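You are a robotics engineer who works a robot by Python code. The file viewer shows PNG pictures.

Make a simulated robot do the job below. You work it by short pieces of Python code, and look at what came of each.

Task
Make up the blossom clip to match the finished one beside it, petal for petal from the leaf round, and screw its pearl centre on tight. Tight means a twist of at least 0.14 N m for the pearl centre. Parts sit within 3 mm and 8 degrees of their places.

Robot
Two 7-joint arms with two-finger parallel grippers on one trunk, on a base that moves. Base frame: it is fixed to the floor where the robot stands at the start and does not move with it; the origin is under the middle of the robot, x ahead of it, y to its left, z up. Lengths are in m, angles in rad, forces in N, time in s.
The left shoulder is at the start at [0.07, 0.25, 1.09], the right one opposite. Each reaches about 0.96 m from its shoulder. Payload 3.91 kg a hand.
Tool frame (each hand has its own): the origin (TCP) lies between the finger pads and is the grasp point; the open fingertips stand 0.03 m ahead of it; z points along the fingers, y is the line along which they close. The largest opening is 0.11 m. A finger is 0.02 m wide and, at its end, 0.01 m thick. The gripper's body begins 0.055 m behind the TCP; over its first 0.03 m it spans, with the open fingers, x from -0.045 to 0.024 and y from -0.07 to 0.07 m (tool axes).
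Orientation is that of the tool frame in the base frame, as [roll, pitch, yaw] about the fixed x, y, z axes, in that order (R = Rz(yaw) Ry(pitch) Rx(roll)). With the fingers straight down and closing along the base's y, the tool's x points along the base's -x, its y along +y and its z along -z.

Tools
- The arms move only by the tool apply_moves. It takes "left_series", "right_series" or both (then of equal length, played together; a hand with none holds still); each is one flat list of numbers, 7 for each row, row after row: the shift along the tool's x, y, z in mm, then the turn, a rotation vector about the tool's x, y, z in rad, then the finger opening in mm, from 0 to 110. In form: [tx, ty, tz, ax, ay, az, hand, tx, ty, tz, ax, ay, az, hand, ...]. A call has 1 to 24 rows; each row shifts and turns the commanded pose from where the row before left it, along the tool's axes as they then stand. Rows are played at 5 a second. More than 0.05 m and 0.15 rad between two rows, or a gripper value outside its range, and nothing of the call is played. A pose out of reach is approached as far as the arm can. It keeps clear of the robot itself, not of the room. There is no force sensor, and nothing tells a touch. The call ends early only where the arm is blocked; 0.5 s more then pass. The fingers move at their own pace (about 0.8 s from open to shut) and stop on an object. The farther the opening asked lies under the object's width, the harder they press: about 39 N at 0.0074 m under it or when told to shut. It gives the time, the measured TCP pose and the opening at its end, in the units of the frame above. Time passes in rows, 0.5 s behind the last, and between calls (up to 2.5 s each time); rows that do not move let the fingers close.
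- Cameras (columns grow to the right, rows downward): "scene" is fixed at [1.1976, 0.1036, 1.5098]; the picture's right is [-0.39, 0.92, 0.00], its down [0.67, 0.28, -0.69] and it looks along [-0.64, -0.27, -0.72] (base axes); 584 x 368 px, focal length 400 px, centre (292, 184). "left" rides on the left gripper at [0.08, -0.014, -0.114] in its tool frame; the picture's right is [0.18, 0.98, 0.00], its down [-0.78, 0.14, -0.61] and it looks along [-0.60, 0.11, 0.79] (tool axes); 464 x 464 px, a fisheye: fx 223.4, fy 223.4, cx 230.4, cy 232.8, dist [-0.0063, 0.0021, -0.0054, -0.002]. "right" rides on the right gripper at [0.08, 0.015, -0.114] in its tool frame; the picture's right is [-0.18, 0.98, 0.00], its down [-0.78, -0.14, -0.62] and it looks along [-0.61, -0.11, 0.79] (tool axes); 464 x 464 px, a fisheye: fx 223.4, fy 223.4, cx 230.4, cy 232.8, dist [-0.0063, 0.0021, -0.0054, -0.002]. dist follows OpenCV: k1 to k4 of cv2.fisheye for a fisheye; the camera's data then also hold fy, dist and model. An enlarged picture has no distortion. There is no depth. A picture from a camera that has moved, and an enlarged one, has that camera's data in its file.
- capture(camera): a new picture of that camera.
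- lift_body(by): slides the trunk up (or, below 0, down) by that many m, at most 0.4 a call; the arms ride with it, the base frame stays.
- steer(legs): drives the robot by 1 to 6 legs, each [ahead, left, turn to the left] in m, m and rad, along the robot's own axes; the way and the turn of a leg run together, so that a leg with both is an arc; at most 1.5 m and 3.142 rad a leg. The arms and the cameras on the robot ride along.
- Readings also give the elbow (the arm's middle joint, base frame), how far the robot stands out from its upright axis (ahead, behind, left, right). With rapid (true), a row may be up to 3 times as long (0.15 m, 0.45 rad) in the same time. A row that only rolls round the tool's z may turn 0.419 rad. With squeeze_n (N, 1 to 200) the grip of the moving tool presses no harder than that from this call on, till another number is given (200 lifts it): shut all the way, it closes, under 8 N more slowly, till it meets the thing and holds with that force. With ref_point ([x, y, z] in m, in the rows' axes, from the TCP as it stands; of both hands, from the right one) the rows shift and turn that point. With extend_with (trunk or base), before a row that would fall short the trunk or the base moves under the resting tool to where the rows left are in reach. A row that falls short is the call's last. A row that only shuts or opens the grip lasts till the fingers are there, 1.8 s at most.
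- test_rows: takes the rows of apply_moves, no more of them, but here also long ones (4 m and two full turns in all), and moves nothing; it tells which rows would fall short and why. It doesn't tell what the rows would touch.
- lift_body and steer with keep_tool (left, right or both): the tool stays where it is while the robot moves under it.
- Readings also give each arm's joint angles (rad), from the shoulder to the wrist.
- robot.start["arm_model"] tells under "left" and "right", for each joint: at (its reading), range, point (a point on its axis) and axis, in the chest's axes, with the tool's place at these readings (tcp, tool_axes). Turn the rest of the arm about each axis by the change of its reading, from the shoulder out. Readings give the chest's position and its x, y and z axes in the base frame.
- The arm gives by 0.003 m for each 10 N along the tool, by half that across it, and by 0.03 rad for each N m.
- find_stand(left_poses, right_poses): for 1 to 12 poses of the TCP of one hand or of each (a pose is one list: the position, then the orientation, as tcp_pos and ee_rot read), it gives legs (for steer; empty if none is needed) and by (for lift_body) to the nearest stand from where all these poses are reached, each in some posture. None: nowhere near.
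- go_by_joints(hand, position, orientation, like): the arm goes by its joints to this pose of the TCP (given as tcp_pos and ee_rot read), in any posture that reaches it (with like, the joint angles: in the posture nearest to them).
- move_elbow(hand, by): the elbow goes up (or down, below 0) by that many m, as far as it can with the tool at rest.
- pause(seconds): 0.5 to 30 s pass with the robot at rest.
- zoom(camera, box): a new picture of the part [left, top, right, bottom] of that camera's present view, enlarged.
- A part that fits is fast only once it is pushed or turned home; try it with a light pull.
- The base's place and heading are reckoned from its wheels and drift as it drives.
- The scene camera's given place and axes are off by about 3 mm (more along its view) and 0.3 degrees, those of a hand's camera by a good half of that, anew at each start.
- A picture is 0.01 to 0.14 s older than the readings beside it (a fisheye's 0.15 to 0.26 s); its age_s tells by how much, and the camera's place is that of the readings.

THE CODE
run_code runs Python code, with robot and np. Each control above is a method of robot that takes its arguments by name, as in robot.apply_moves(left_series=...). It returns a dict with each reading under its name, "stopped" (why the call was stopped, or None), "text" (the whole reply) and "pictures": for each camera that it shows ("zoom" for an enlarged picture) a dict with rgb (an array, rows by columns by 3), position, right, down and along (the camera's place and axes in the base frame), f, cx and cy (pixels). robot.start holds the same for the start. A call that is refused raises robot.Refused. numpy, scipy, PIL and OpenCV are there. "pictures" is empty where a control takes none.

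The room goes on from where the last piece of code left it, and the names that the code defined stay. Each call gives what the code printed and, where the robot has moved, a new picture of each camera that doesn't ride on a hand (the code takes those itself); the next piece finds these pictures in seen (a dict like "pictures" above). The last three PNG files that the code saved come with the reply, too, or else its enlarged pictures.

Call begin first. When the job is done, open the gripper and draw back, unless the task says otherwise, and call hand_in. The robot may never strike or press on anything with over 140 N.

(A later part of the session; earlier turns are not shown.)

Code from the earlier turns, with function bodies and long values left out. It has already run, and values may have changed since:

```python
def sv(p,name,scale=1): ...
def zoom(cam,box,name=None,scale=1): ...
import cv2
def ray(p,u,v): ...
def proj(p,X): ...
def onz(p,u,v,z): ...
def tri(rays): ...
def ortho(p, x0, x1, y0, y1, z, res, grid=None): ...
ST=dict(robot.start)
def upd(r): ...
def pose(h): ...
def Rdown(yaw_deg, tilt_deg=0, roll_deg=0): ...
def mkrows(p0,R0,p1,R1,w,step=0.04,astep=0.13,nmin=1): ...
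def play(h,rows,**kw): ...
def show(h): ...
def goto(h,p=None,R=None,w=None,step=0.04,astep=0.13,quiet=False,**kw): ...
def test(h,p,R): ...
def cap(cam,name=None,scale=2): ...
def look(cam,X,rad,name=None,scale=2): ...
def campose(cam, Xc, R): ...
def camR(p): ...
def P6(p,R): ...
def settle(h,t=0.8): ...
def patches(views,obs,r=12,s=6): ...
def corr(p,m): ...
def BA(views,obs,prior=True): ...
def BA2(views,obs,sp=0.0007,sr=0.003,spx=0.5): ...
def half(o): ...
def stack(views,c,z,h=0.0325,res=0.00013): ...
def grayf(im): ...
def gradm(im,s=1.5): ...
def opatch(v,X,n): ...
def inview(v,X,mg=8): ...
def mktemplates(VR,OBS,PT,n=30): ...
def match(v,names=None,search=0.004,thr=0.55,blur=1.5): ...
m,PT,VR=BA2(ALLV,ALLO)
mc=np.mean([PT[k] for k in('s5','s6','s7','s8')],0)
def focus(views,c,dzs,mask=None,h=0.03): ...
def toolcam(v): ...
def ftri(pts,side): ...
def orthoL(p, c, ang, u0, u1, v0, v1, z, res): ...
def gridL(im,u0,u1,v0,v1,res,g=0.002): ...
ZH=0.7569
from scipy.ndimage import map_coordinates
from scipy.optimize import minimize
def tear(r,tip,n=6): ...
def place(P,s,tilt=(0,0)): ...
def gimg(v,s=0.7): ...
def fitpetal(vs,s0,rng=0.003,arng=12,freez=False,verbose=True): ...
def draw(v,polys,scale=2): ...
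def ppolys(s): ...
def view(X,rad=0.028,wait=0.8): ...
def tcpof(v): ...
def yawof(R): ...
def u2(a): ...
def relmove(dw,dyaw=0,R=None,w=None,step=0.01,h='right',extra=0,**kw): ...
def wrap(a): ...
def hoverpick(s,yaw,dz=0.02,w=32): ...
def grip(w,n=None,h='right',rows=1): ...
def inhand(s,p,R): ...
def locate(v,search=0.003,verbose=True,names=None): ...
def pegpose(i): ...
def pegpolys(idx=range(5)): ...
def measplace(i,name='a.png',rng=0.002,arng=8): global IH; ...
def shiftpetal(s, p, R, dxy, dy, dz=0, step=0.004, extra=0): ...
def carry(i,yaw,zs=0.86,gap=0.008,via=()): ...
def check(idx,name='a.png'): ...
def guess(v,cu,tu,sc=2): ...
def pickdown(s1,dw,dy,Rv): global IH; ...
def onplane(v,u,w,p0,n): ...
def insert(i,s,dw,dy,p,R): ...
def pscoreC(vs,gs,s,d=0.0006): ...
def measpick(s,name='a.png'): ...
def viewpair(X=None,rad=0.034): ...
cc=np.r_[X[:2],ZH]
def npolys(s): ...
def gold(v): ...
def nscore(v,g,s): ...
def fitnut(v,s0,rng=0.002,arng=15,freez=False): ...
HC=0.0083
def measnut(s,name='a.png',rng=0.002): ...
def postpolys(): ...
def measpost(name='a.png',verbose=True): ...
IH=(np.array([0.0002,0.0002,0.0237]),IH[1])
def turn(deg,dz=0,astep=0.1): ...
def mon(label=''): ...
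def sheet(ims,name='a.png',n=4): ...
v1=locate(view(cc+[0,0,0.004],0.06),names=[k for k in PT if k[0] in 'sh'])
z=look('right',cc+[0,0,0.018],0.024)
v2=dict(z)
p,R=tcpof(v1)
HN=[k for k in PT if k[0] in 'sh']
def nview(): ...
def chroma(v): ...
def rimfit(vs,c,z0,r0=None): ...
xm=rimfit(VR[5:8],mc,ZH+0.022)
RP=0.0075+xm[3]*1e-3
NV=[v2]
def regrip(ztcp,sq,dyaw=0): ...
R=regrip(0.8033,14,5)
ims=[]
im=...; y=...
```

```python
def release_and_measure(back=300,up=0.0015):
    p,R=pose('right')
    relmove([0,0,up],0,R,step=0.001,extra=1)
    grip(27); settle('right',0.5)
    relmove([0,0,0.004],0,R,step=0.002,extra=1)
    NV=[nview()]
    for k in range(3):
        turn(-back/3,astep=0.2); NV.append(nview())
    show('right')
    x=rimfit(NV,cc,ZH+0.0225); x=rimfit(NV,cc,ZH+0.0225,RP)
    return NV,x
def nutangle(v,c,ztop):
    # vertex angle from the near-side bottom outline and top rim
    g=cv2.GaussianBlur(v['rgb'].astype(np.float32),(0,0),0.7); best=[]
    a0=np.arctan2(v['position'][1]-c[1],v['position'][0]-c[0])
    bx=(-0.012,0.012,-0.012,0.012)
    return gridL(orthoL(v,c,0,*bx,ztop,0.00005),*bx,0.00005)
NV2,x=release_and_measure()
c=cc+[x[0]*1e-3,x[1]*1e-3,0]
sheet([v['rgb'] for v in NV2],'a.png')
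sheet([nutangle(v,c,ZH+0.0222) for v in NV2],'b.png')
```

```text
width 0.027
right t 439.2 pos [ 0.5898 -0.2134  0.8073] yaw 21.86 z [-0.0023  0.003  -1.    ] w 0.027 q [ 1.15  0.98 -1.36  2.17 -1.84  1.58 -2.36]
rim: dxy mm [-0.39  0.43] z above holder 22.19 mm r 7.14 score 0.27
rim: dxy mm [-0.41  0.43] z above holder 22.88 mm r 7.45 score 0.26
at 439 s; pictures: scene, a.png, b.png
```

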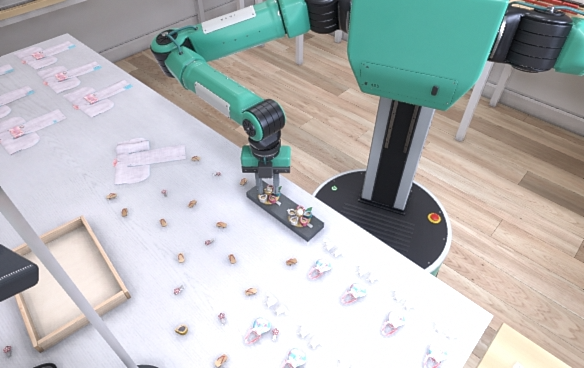

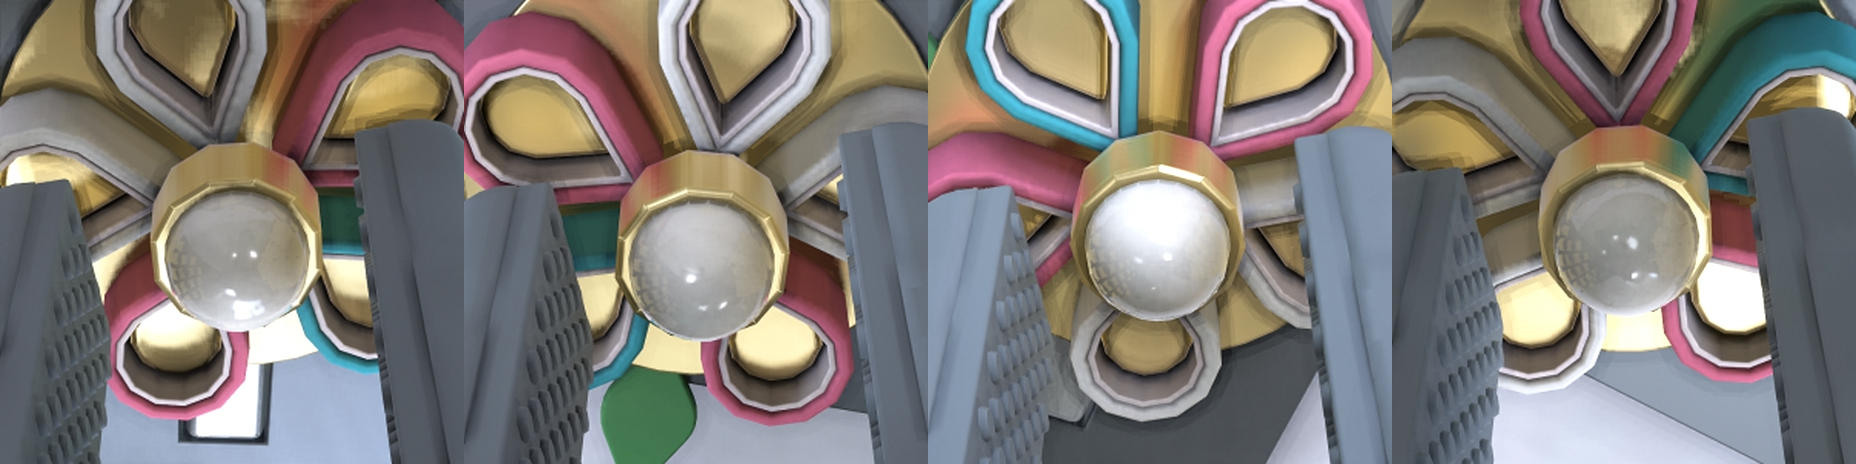

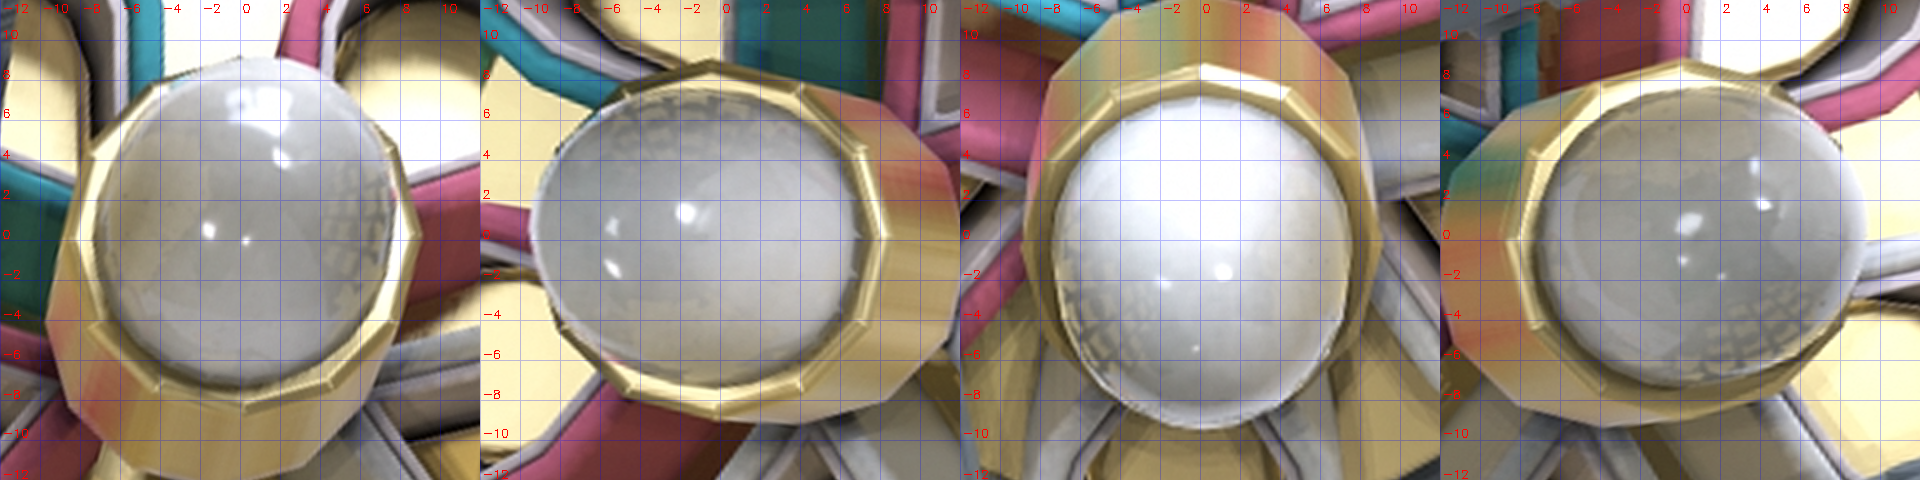

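```python
def angfit(v,c,ztop,a0=None,rng=0.0009):
    im=cv2.GaussianBlur(np.log(v['rgb'].astype(np.float32)+15),(0,0),0.8)
    az=np.degrees(np.arctan2(v['position'][1]-c[1],v['position'][0]-c[0]))
    t=np.radians(az+np.linspace(-52,52,53))
    def sc(x):
        ph=np.radians(x[2]); k=np.floor((t-ph)/(np.pi/6)); nang=ph+(k+0.5)*np.pi/6
        N=np.c_[np.cos(nang),np.sin(nang)]; tot=0
        for r,z,w in((0.0088,ztop-0.0083+x[3]*1e-3,1.0),(0.0087,ztop-0.0002,0.6)):
            P=np.c_[np.cos(t),np.sin(t)]*(r*np.cos(np.pi/12)/np.cos(t-nang))[:,None]
            s=[c[0]+x[0]*1e-3,c[1]+x[1]*1e-3,z,0]; I=[]
            for d in(0.00013,-0.00013):
                uv=(proj(v,place(P+d*N,s))-0.5).T[::-1]; I.append(np.array([map_coordinates(im[...,ch],uv,order=1,mode='nearest') for ch in range(3)]))
            tot+=w*np.mean(np.tanh(np.linalg.norm(I[0]-I[1],axis=0)*3))
        return -tot+0.02*x[3]**2
    g=np.arange(-rng,rng+1e-9,0.0003)*1000
    cand=sorted((sc([a,b,ph,0]),a,b,ph) for a in g for b in g for ph in np.arange(0,30,5))
    best=None
    for _,a,b,ph in cand[:6]:
        x0=np.array([a,b,ph,0.]); r=minimize(sc,x0,method='Nelder-Mead',options=dict(initial_simplex=x0+np.vstack([np.zeros(4),np.diag([.15,.15,2.5,.2])]),xatol=0.01,fatol=1e-5))
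        if best is None or r.fun<best.fun: best=r
    x=best.x; return np.array([c[0]+x[0]*1e-3,c[1]+x[1]*1e-3,ztop,x[2]%30]),-best.fun
for v in NV2: print(angfit(v,c,ZH+0.0225))
def mon2(label):
    vr=view(cc+[0,0,0.004],0.06); v1=locate(vr,verbose=False,names=HN); p,R=tcpof(v1); pr,Rr=tcpof(vr)
    z=look('right',cc+[0,0,0.018],0.018); v2=dict(z)
    for k in('position','right','down','along'): v2[k]=v1[k]
    s,sc=angfit(v2,cc,ZH+0.0223,rng=0.0012)
    o,_=match(v1,names=['lf'],thr=0.7); lf=np.round((onz(v1,*o['lf'],PT['lf'][2])-PT['lf'])[:2]*1000,1) if o else None
    print(label,'hand %.2f (raw %.2f read %.2f)'%(yawof(R),yawof(Rr),yawof(pose('right')[1])),'nut %.1f (%.2f)'%(s[3],sc),'lag %.1f'%((s[3]-yawof(R))%30-15),'tcp',np.round((p-cc)*1000,1),'leaf',lf,'w',ST['right_width'],'q7',ST['right_joint angles'][6])
    im=draw(v2,[(P[:],col) for P,col in npolys(s)],1); cv2.putText(im,label,(5,20),0,0.7,(255,255,0),2)
    return im,yawof(R),s
cc=np.r_[(cc[:2]+c[:2])/2,ZH]
R=regrip(0.8027,14,23)
relmove([0,0,-0.001],0,R,step=0.001)
ims=[]; im,y0,s=mon2('0'); ims.append(im)
for k in range(1,8):
    r=turn(20,0.00004); im,y,s=mon2(str(20*k)); ims.append(im)
    if r['stopped']: break
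sheet(ims)
```

```text
(array([ 0.589 , -0.2112,  0.7794, 29.8321]), np.float64(1.320876043023942))
(array([ 0.5884, -0.2117,  0.7794,  0.6211]), np.float64(1.3869340812260507))
(array([ 0.5889, -0.2116,  0.7794,  0.537 ]), np.float64(1.4007295156659145))
(array([ 0.5886, -0.2118,  0.7794,  0.3366]), np.float64(1.3289406537733621))
width 0.0166
0 hand 44.95 (raw 44.84 read 44.78) nut 2.4 (1.42) lag 2.4 tcp [-1.  -0.  46.7] leaf [-1.2  0.2] w 0.0166 q7 -2.758
20 hand 24.76 (raw 24.77 read 24.84) nut 16.0 (1.38) lag 6.3 tcp [-0.8 -0.1 45.9] leaf [-1.   0.2] w 0.0161 q7 -2.412
40 hand 4.82 (raw 4.86 read 4.73) nut 25.4 (1.44) lag 5.5 tcp [-0.6 -0.1 45.8] leaf [-0.6  0.3] w 0.0161 q7 -2.068
60 hand -15.15 (raw -15.14 read -15.22) nut 6.4 (1.32) lag 6.5 tcp [-0.8 -0.2 45.5] leaf [-0.7  0.3] w 0.0161 q7 -1.719
80 hand -34.83 (raw -34.81 read -34.70) nut 17.1 (1.44) lag 7.0 tcp [-1.  -0.  45.5] leaf [-1.   0.7] w 0.0161 q7 -1.381
100 hand -55.02 (raw -55.11 read -55.15) nut 26.2 (1.41) lag 6.2 tcp [-0.5  0.2 45.8] leaf [-0.3  1. ] w 0.0161 q7 -1.033
120 hand -75.17 (raw -75.22 read -75.32) nut 5.6 (1.39) lag 5.8 tcp [-0.3  0.3 45.7] leaf [-0.3  1.1] w 0.0161 q7 -0.686
140 hand -95.09 (raw -95.07 read -95.14) nut 15.7 (1.41) lag 5.8 tcp [-0.5  0.7 45.8] leaf [-0.5  1.3] w 0.0161 q7 -0.344
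at 460 s; pictures: scene, a.png
```

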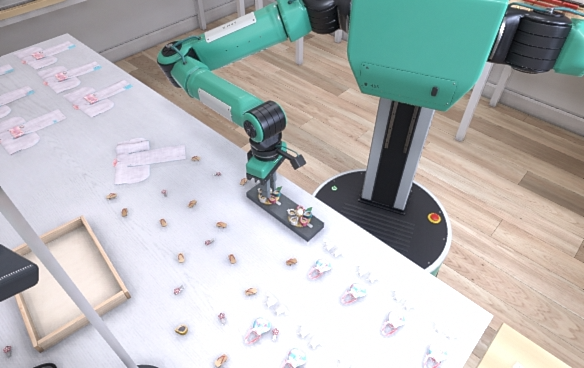

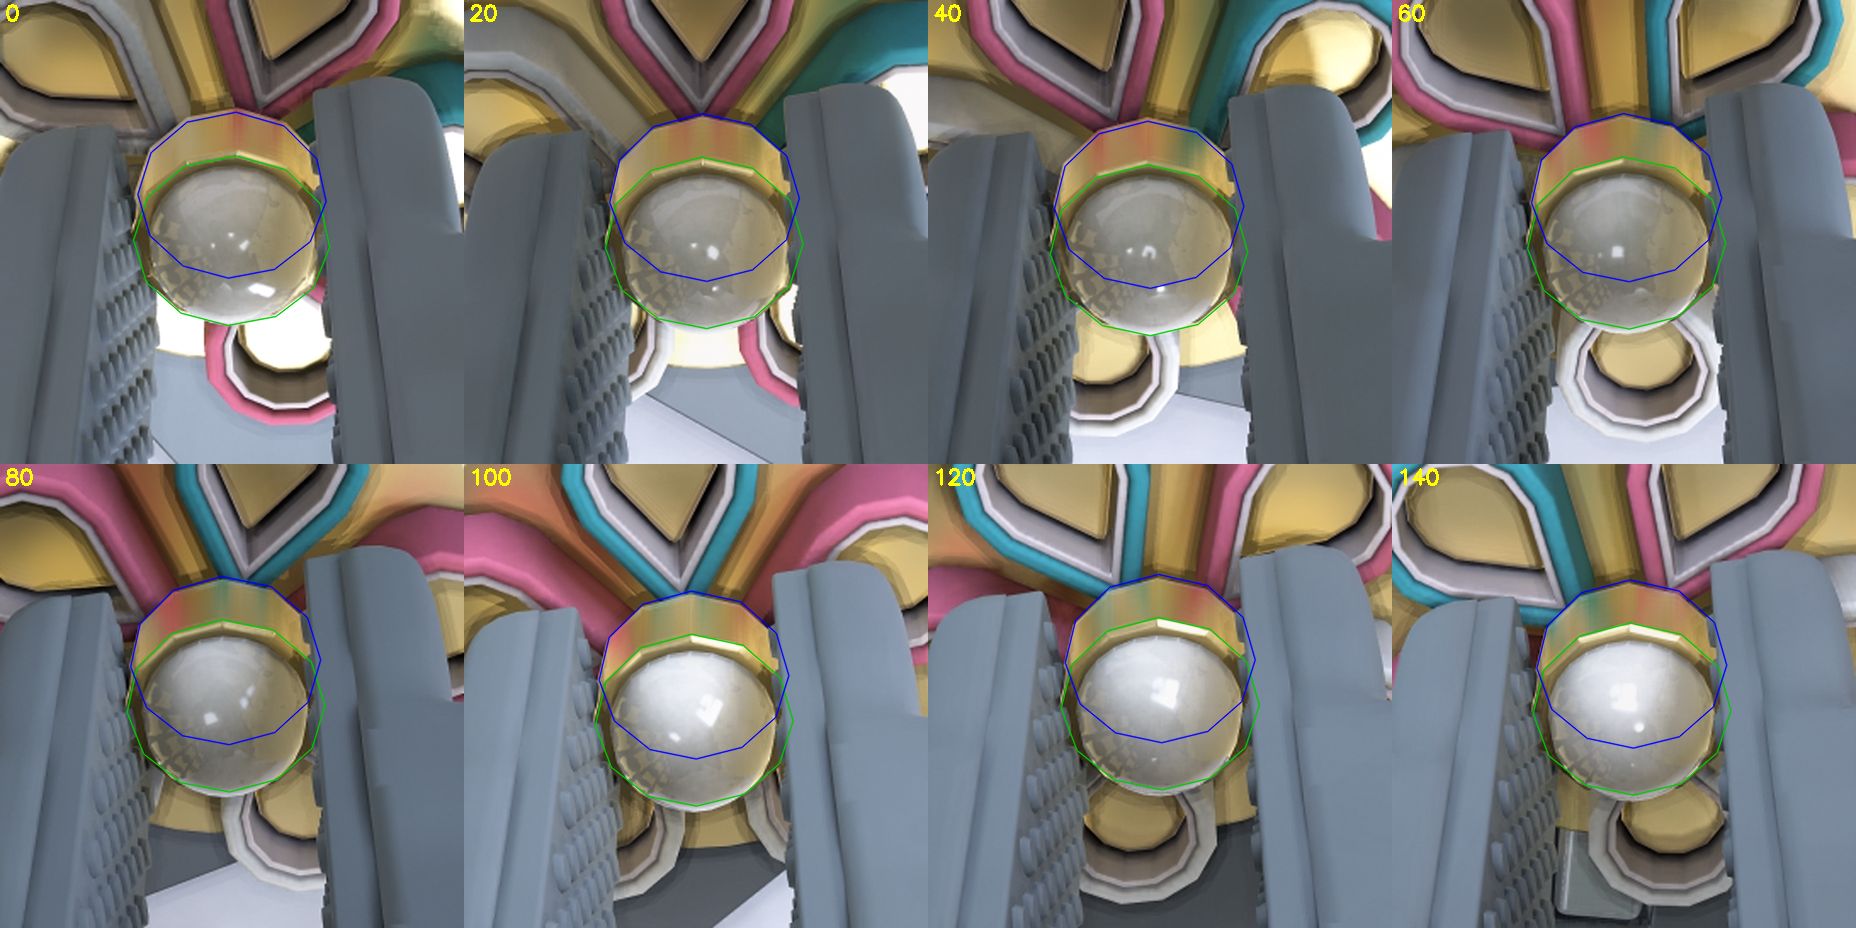

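```python
ims=[]
for k in range(8,16):
    r=turn(22,0.00005); im,y,s=mon2(str(140+22*(k-7))); ims.append(im)
    if r['stopped']: break
sheet(ims)
```

```text
162 hand -117.00 (raw -117.02 read -117.09) nut 24.0 (1.41) lag 6.0 tcp [-0.6  0.5 46.5] leaf [-1.5  0.3] w 0.0161 q7 0.033
184 hand -139.02 (raw -138.95 read -139.15) nut 2.2 (1.38) lag 6.3 tcp [-0.6  0.3 46.4] leaf None w 0.0161 q7 0.41
206 hand -161.16 (raw -161.16 read -161.15) nut 10.0 (1.38) lag 6.1 tcp [-0.4  0.2 46.2] leaf None w 0.0161 q7 0.789
228 hand 177.27 (raw 177.28 read 177.19) nut 18.8 (1.35) lag 6.6 tcp [ 0.1  0.1 45.6] leaf None w 0.0161 q7 1.155
250 hand 155.23 (raw 155.26 read 155.13) nut 27.1 (1.24) lag 6.9 tcp [ 0.   0.4 45.6] leaf None w 0.0161 q7 1.538
272 hand 133.15 (raw 133.15 read 133.13) nut 5.3 (1.30) lag 7.2 tcp [ 0.5  0.2 45.4] leaf None w 0.0161 q7 1.911
294 hand 111.03 (raw 111.13 read 111.02) nut 12.9 (1.18) lag 6.9 tcp [ 0.4  0.4 45.7] leaf [0.1 1.4] w 0.0161 q7 2.285
316 hand 88.90 (raw 88.81 read 88.90) nut 19.6 (1.24) lag 5.7 tcp [ 0.7  0.3 45.9] leaf [-0.   1.4] w 0.0161 q7 2.658
at 476 s; pictures: scene, a.png
```

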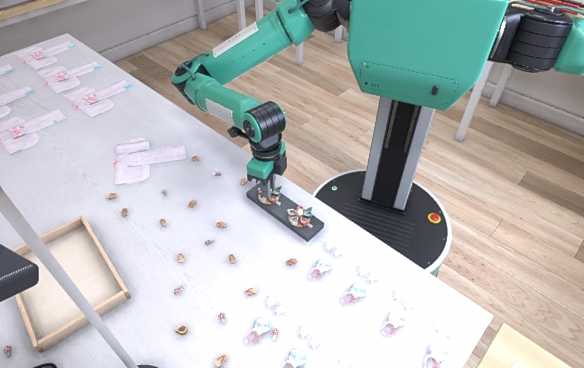

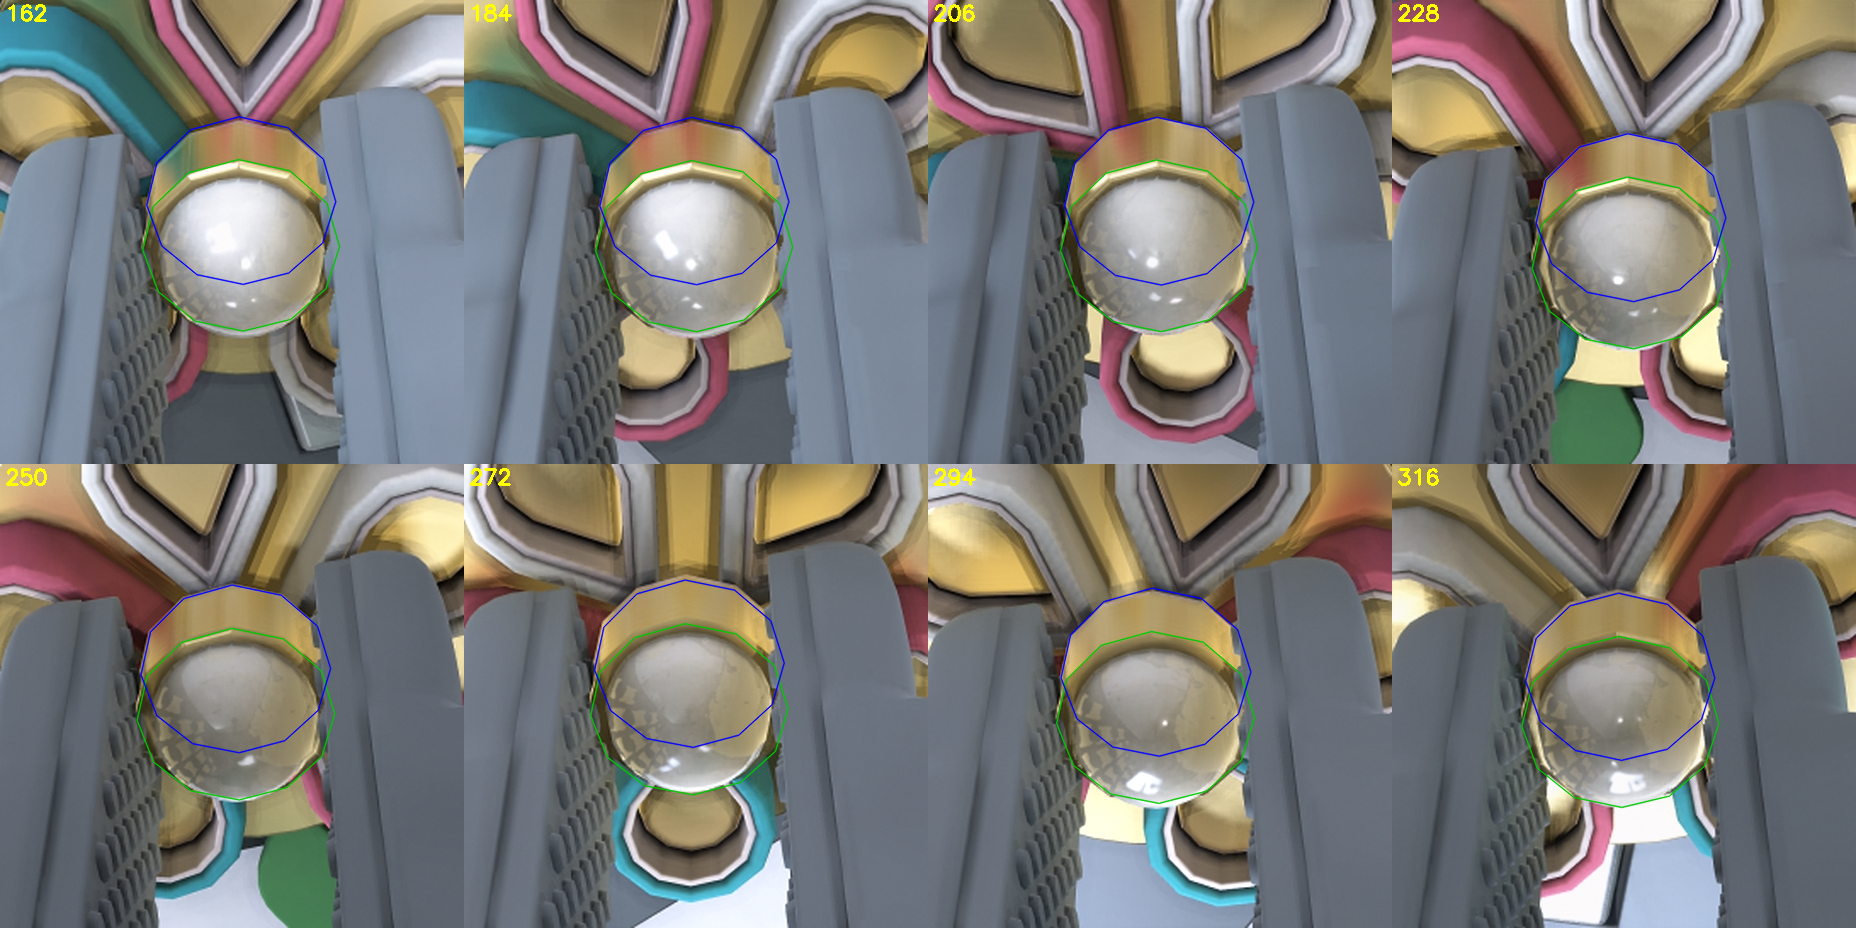

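```python
NV3,x=release_and_measure(back=309,up=0.001)
c=cc+[x[0]*1e-3,x[1]*1e-3,0]
for v in NV3: print(angfit(v,c,ZH+0.0222))
sheet([v['rgb'] for v in NV3],'a.png')
sheet([nutangle(v,c,ZH+0.0222) for v in NV3],'b.png')
```

```text
width 0.0275
right t 488.4 pos [ 0.5898 -0.2113  0.8088] yaw 37.62 z [-0.004   0.0002 -1.    ] w 0.0275 q [ 1.15  0.98 -1.36  2.17 -1.84  1.59 -2.64]
rim: dxy mm [0.5  0.43] z above holder 21.81 mm r 7.24 score 0.31
rim: dxy mm [0.49 0.42] z above holder 22.30 mm r 7.45 score 0.30
(array([ 0.5894, -0.2118,  0.7791, 19.7696]), np.float64(1.1820354314465762))
(array([ 0.5894, -0.2115,  0.7791, 19.2641]), np.float64(1.3053075670623966))
(array([ 0.5896, -0.212 ,  0.7791, 20.5495]), np.float64(1.5055813920726426))
(array([ 0.5891, -0.2114,  0.7791, 20.0679]), np.float64(1.358860473813104))
at 488 s; pictures: scene, a.png, b.png
```

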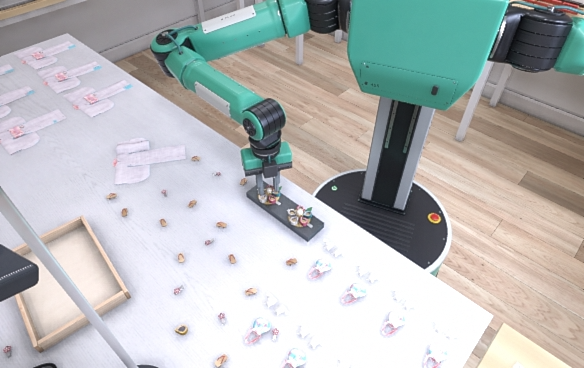

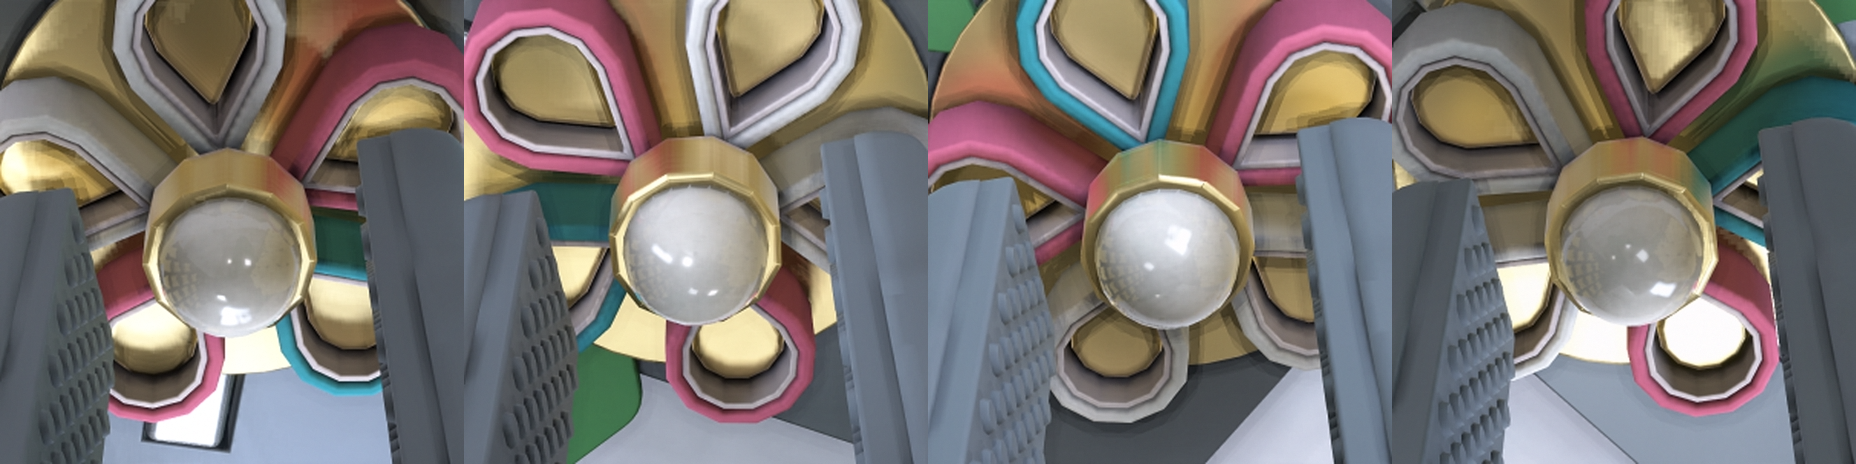

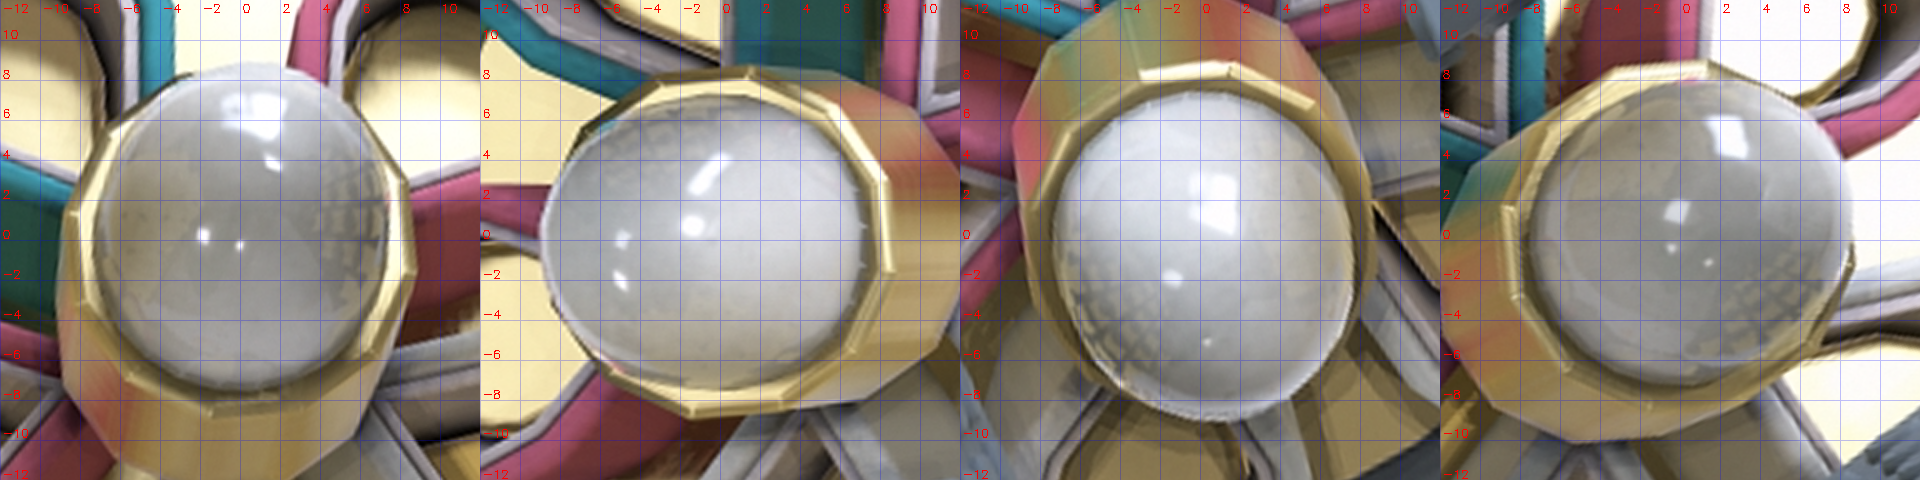

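```python
cc=np.r_[(cc[:2]+c[:2])/2,ZH]
R=regrip(0.8025,14,-4)
relmove([0,0,-0.0007],0,R,step=0.001)
ims=[]; im,y0,s=mon2('0'); ims.append(im); tot=0; LOG=[(0,y0,s[3])]
for k in range(1,24):
    r=turn(12,0.00002); tot+=12; im,y,s=mon2(str(tot)); ims.append(im); LOG.append((tot,y,s[3]))
    dn=(LOG[-2][2]-s[3]+9)%30-9
    if r['stopped'] or (k>1 and dn<7): print('nut moved only',dn); break
sheet(ims[-8:])
```

```text
width 0.0168
0 hand 33.65 (raw 33.68 read 33.55) nut 20.0 (1.36) lag 1.3 tcp [-0.1  0.2 45.8] leaf [-0.1  0.9] w 0.0168 q7 -2.569
12 hand 21.88 (raw 21.92 read 21.81) nut 7.8 (1.38) lag 0.9 tcp [ 0.2 -0.1 45.6] leaf [0.1 0.7] w 0.0168 q7 -2.368
24 hand 9.86 (raw 9.84 read 9.77) nut 25.2 (1.30) lag 0.4 tcp [ 0.  -0.2 45.9] leaf [0.2 0.6] w 0.0168 q7 -2.162
36 hand -2.11 (raw -2.07 read -2.27) nut 14.3 (1.40) lag 1.4 tcp [ 0.1  0.1 45.3] leaf [0.2 0.8] w 0.0168 q7 -1.955
48 hand -14.00 (raw -13.94 read -14.01) nut 1.5 (1.43) lag 0.5 tcp [-0.   0.2 44.9] leaf [0.2 1. ] w 0.0167 q7 -1.744
60 hand -26.06 (raw -26.07 read -26.05) nut 17.2 (1.41) lag -1.8 tcp [ 0.4  0.  44.7] leaf [0.5 0.7] w 0.0166 q7 -1.536
72 hand -37.90 (raw -37.98 read -38.02) nut 4.9 (1.42) lag -2.2 tcp [-0.   0.1 45. ] leaf [0.  1.2] w 0.0166 q7 -1.335
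84 hand -50.15 (raw -50.18 read -50.34) nut 20.4 (1.43) lag -4.5 tcp [ 0.1  0.1 44.9] leaf [0.  1.2] w 0.0164 q7 -1.127
96 hand -61.70 (raw -61.80 read -61.86) nut 9.0 (1.45) lag -4.3 tcp [ 0.6 -0.1 44.7] leaf [0.1 0.6] w 0.0164 q7 -0.929
108 hand -74.03 (raw -74.16 read -74.23) nut 25.8 (1.42) lag -5.2 tcp [ 0.5  0.1 44.7] leaf [0.1 0.6] w 0.0161 q7 -0.716
120 hand -86.32 (raw -86.30 read -86.26) nut 13.3 (1.37) lag -5.4 tcp [ 0.1  0.4 45.2] leaf [-0.3  0.8] w 0.0161 q7 -0.504
132 hand -98.09 (raw -98.06 read -98.01) nut 1.7 (1.37) lag -5.2 tcp [ 0.   0.3 44.8] leaf [-0.1  0.9] w 0.0161 q7 -0.302
144 hand -110.30 (raw -110.30 read -110.50) nut 19.0 (1.44) lag -5.7 tcp [ 0.3  0.3 44.5] leaf [0.  0.6] w 0.0161 q7 -0.087
156 hand -122.37 (raw -122.36 read -122.42) nut 6.7 (1.40) lag -5.9 tcp [ 0.3  0.4 45. ] leaf [-0.5  0.7] w 0.0161 q7 0.12
168 hand -133.99 (raw -134.02 read -133.99) nut 25.1 (1.38) lag -5.9 tcp [ 0.2 -0.  44.7] leaf [-0.5  0.5] w 0.0161 q7 0.316
180 hand -145.94 (raw -145.92 read -145.85) nut 13.0 (1.34) lag -6.1 tcp [ 0.1 -0.4 44.6] leaf None w 0.0161 q7 0.52
192 hand -158.03 (raw -157.99 read -157.88) nut 0.9 (1.32) lag -6.0 tcp [-0.1  0.4 45.1] leaf None w 0.0161 q7 0.731
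204 hand -169.82 (raw -169.86 read -169.92) nut 19.7 (1.33) lag -5.5 tcp [-0.   0.4 44.4] leaf None w 0.0161 q7 0.934
216 hand 177.74 (raw 177.75 read 177.65) nut 6.5 (1.38) lag -6.3 tcp [ 0.1  0.5 44.4] leaf None w 0.0161 q7 1.147
228 hand 165.90 (raw 165.90 read 165.90) nut 25.0 (1.25) lag -5.9 tcp [ 0.6  0.4 44.4] leaf [-0.1  0.9] w 0.0161 q7 1.344
240 hand 154.11 (raw 154.13 read 153.99) nut 13.2 (1.22) lag -5.9 tcp [ 0.1  0.5 44.3] leaf None w 0.0161 q7 1.546
252 hand 142.23 (raw 142.22 read 142.24) nut 0.9 (1.22) lag -6.4 tcp [ 0.1  0.4 44.3] leaf None w 0.0161 q7 1.749
264 hand 130.14 (raw 130.11 read 130.04) nut 19.0 (1.26) lag -6.1 tcp [ 0.2  0.4 44.3] leaf None w 0.0161 q7 1.957
276 hand 117.83 (raw 117.88 read 117.95) nut 6.7 (1.19) lag -6.1 tcp [ 0.3  0.  45.1] leaf [0.  1.6] w 0.0161 q7 2.164
at 536 s; pictures: scene, a.png
```

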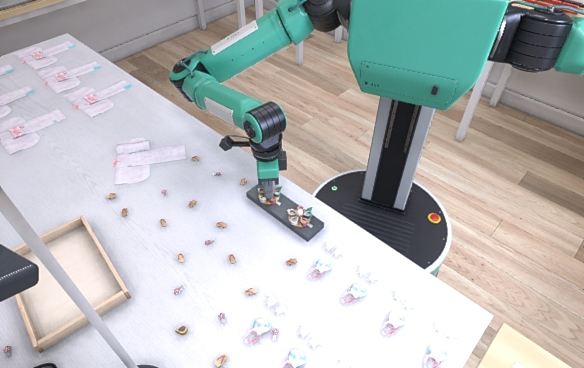

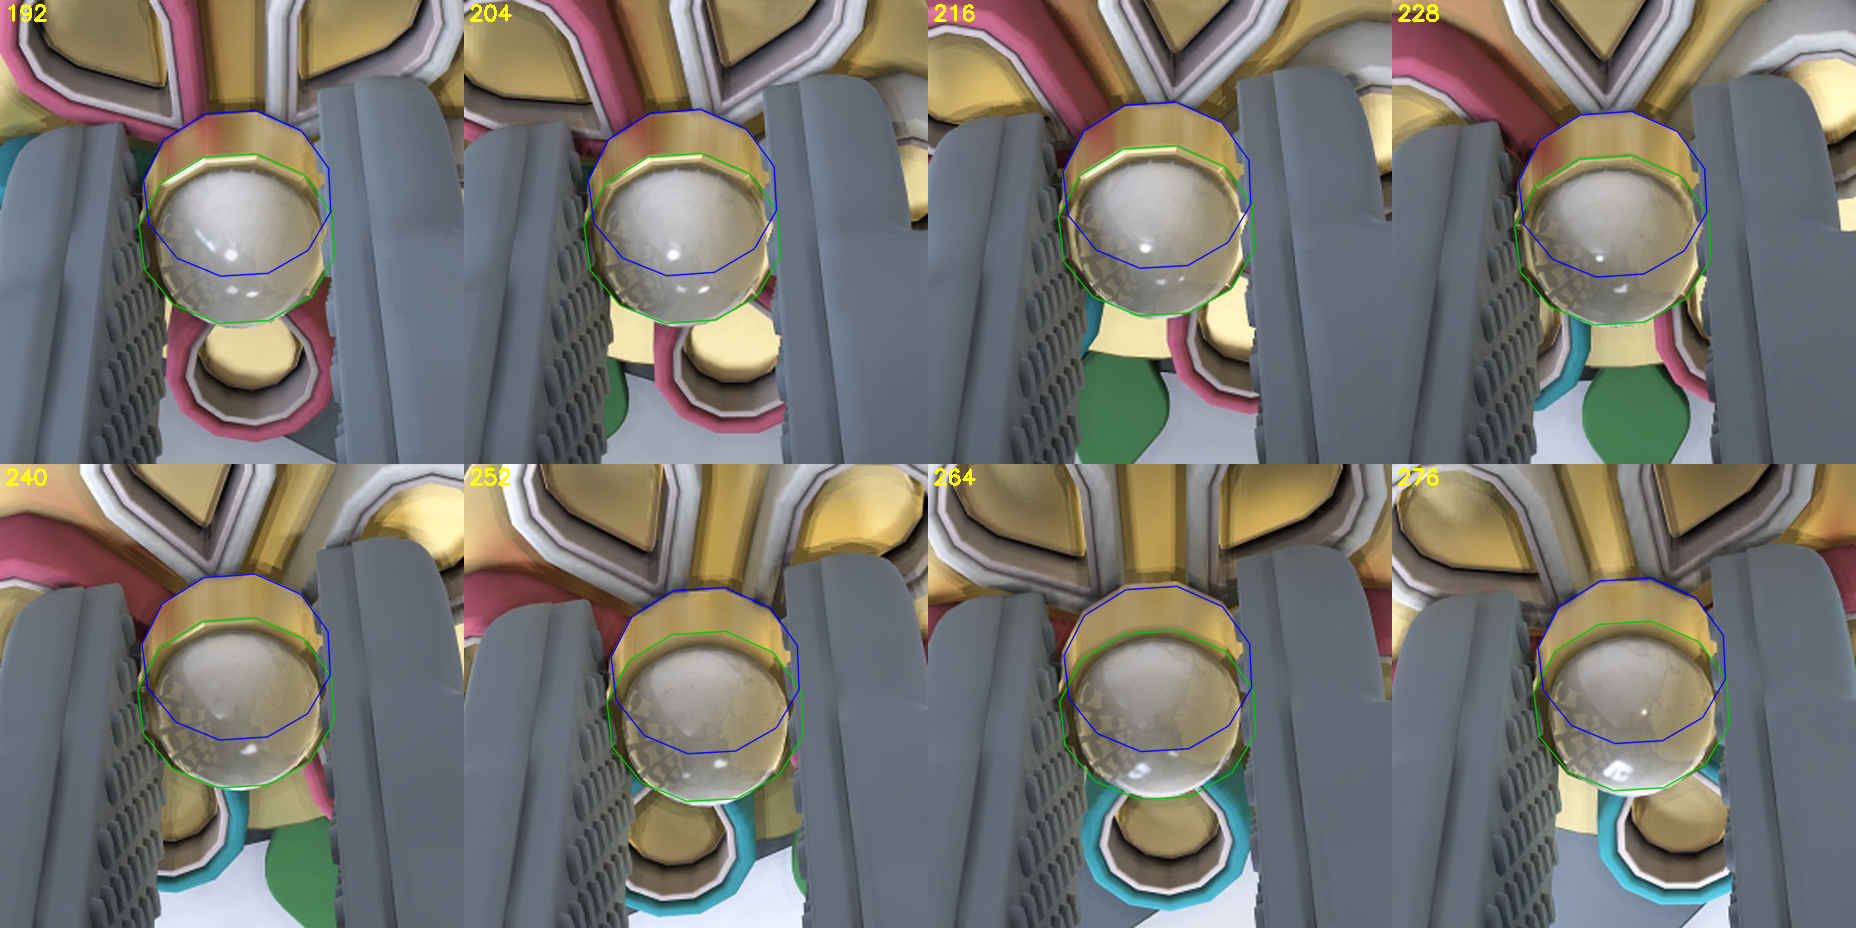

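```python
ims=[]; stop=False
for k in range(3):
    r=turn(12,0); tot+=12; im,y,s=mon2(str(tot)); ims.append(im); LOG.append((tot,y,s[3]))
    dn=(LOG[-2][2]-s[3]+9)%30-9
    if r['stopped'] or dn<7: print('nut moved only',dn); stop=True; break
sheet(ims,'c.png',3)
if not stop:
    NV4,x=release_and_measure(back=318,up=0.001)
    c=cc+[x[0]*1e-3,x[1]*1e-3,0]
    for v in NV4: print(angfit(v,c,ZH+0.0217))
    sheet([v['rgb'] for v in NV4],'a.png')
```

```text
288 hand 106.05 (raw 106.14 read 106.20) nut 23.9 (1.10) lag -7.2 tcp [ 0.4  0.4 44.4] leaf [0.3 1.5] w 0.0161 q7 2.363
300 hand 94.07 (raw 94.07 read 94.06) nut 12.4 (1.18) lag -6.7 tcp [ 0.   0.4 44. ] leaf [0.  1.4] w 0.0161 q7 2.566
312 hand 81.93 (raw 81.93 read 81.85) nut 0.5 (1.26) lag -6.4 tcp [ 0.2  0.3 44.2] leaf [-0.   1.3] w 0.0161 q7 2.77
width 0.0274
right t 554.1 pos [ 0.5907 -0.2119  0.8051] yaw 39.63 z [-0.0029  0.0035 -1.    ] w 0.0274 q [ 1.17  0.98 -1.39  2.17 -1.84  1.56 -2.67]
rim: dxy mm [-0.14  0.48] z above holder 21.34 mm r 7.28 score 0.30
rim: dxy mm [-0.15  0.47] z above holder 21.73 mm r 7.45 score 0.29
(array([ 0.5891, -0.211 ,  0.7786,  1.0576]), np.float64(1.2575338889472742))
(array([ 0.589 , -0.2112,  0.7786,  0.8398]), np.float64(1.217230477668812))
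(array([ 0.589 , -0.211 ,  0.7786,  0.4063]), np.float64(1.4017531130922067))
(array([ 0.5894, -0.2111,  0.7786,  0.5098]), np.float64(1.3411020097317998))
at 554 s; pictures: scene, c.png, a.png
```

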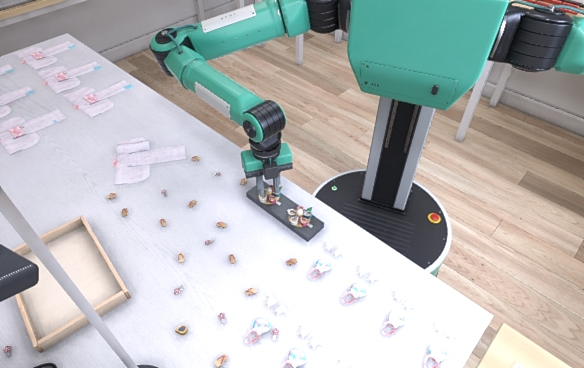

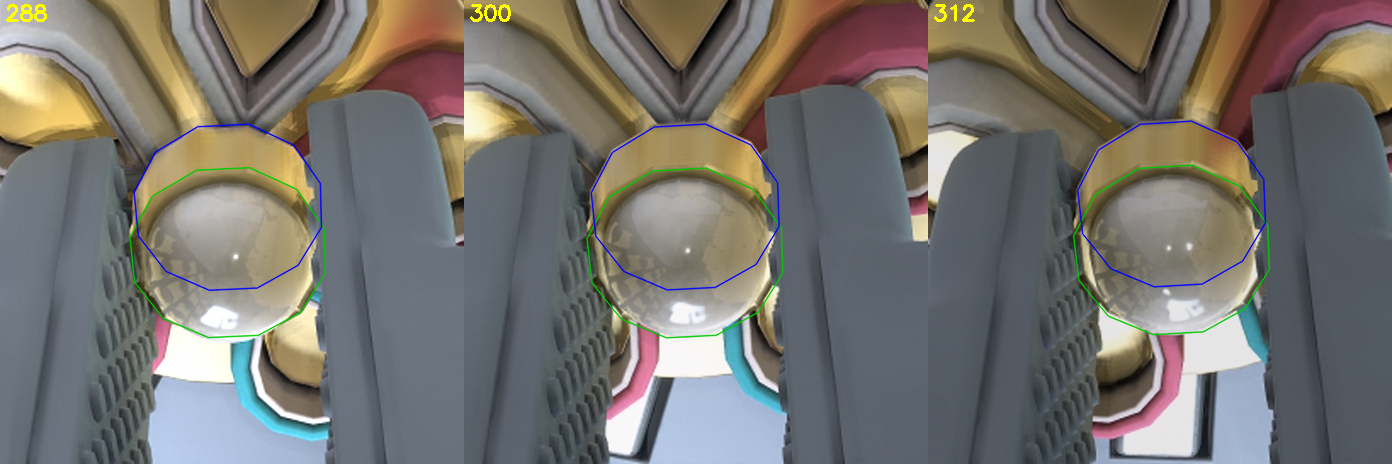

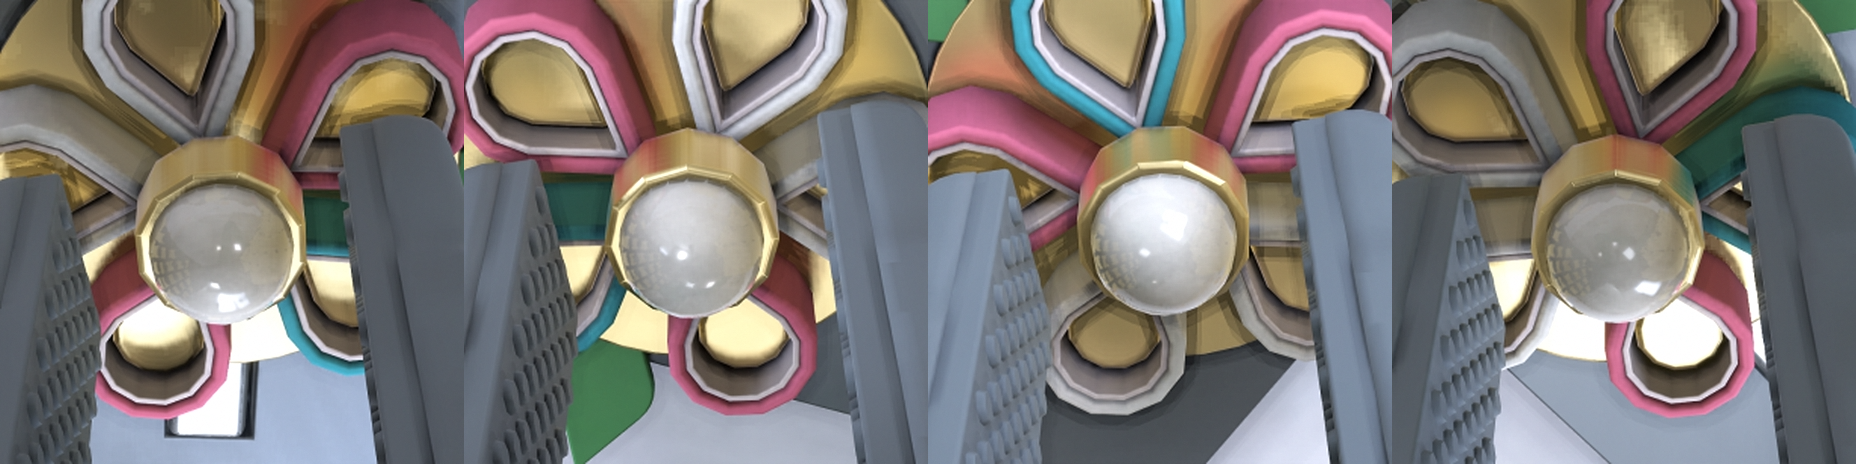

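```python
cc=np.r_[(cc[:2]+c[:2])/2,ZH]
R=regrip(0.802,14,0)
relmove([0,0,-0.0005],0,R,step=0.001)
ims=[]; im,y0,s=mon2('0'); ims.append(im); tot=0; LOG=[(0,y0,s[3])]
for k in range(1,26):
    r=turn(12,0.00002); tot+=12; im,y,s=mon2(str(tot)); ims.append(im); LOG.append((tot,y,s[3]))
    dn=(LOG[-2][2]-s[3]+9)%30-9
    if r['stopped'] or (k>1 and dn<7) or abs(wrap(y-yawof(pose('right')[1])))>1.2: print('nut moved only',dn); break
sheet(ims[-8:])
```

```text
width 0.0164
0 hand 39.66 (raw 39.69 read 39.57) nut 0.7 (1.38) lag 6.0 tcp [-0.4  0.3 46. ] leaf [-0.8  1.2] w 0.0162 q7 -2.665
12 hand 27.67 (raw 27.70 read 27.59) nut 21.0 (1.34) lag 8.3 tcp [-0.4 -0.7 45.9] leaf [-0.5  0.6] w 0.0162 q7 -2.463
24 hand 16.06 (raw 16.07 read 16.13) nut 9.0 (1.39) lag 8.0 tcp [-0.5 -0.5 45.8] leaf [-0.4  0.7] w 0.0162 q7 -2.262
36 hand 4.04 (raw 3.97 read 3.99) nut 26.8 (1.40) lag 7.8 tcp [-0.4 -0.4 46. ] leaf [-0.2  1. ] w 0.0162 q7 -2.049
48 hand -7.87 (raw -7.93 read -7.82) nut 15.8 (1.41) lag 8.7 tcp [-0.7 -0.3 45.6] leaf [-0.2  1. ] w 0.0163 q7 -1.84
60 hand -19.83 (raw -19.92 read -19.86) nut 4.4 (1.38) lag 9.3 tcp [-0.6 -0.5 45.5] leaf [-0.1  1. ] w 0.0163 q7 -1.635
72 hand -32.06 (raw -32.14 read -32.12) nut 22.8 (1.37) lag 9.8 tcp [-0.5 -0.4 45.5] leaf [-0.2  1.2] w 0.0163 q7 -1.424
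84 hand -44.02 (raw -44.11 read -44.15) nut 10.9 (1.40) lag 9.9 tcp [-0.6 -0.2 45.7] leaf [-0.3  1.3] w 0.0163 q7 -1.216
96 hand -55.86 (raw -56.01 read -56.01) nut 29.3 (1.41) lag 10.2 tcp [-0.4 -0.1 45.6] leaf [-0.2  1.2] w 0.0163 q7 -1.016
108 hand -67.87 (raw -67.98 read -67.99) nut 20.9 (1.37) lag 13.8 tcp [-0.7  0.5 45.4] leaf [-0.1  1.5] w 0.0165 q7 -0.805
120 hand -79.71 (raw -79.76 read -79.73) nut 19.6 (1.36) lag -5.6 tcp [-0.4  0.2 45.7] leaf [-0.5  0.9] w 0.0169 q7 -0.607
nut moved only 1.2940032313024759
at 578 s; pictures: scene, a.png
```

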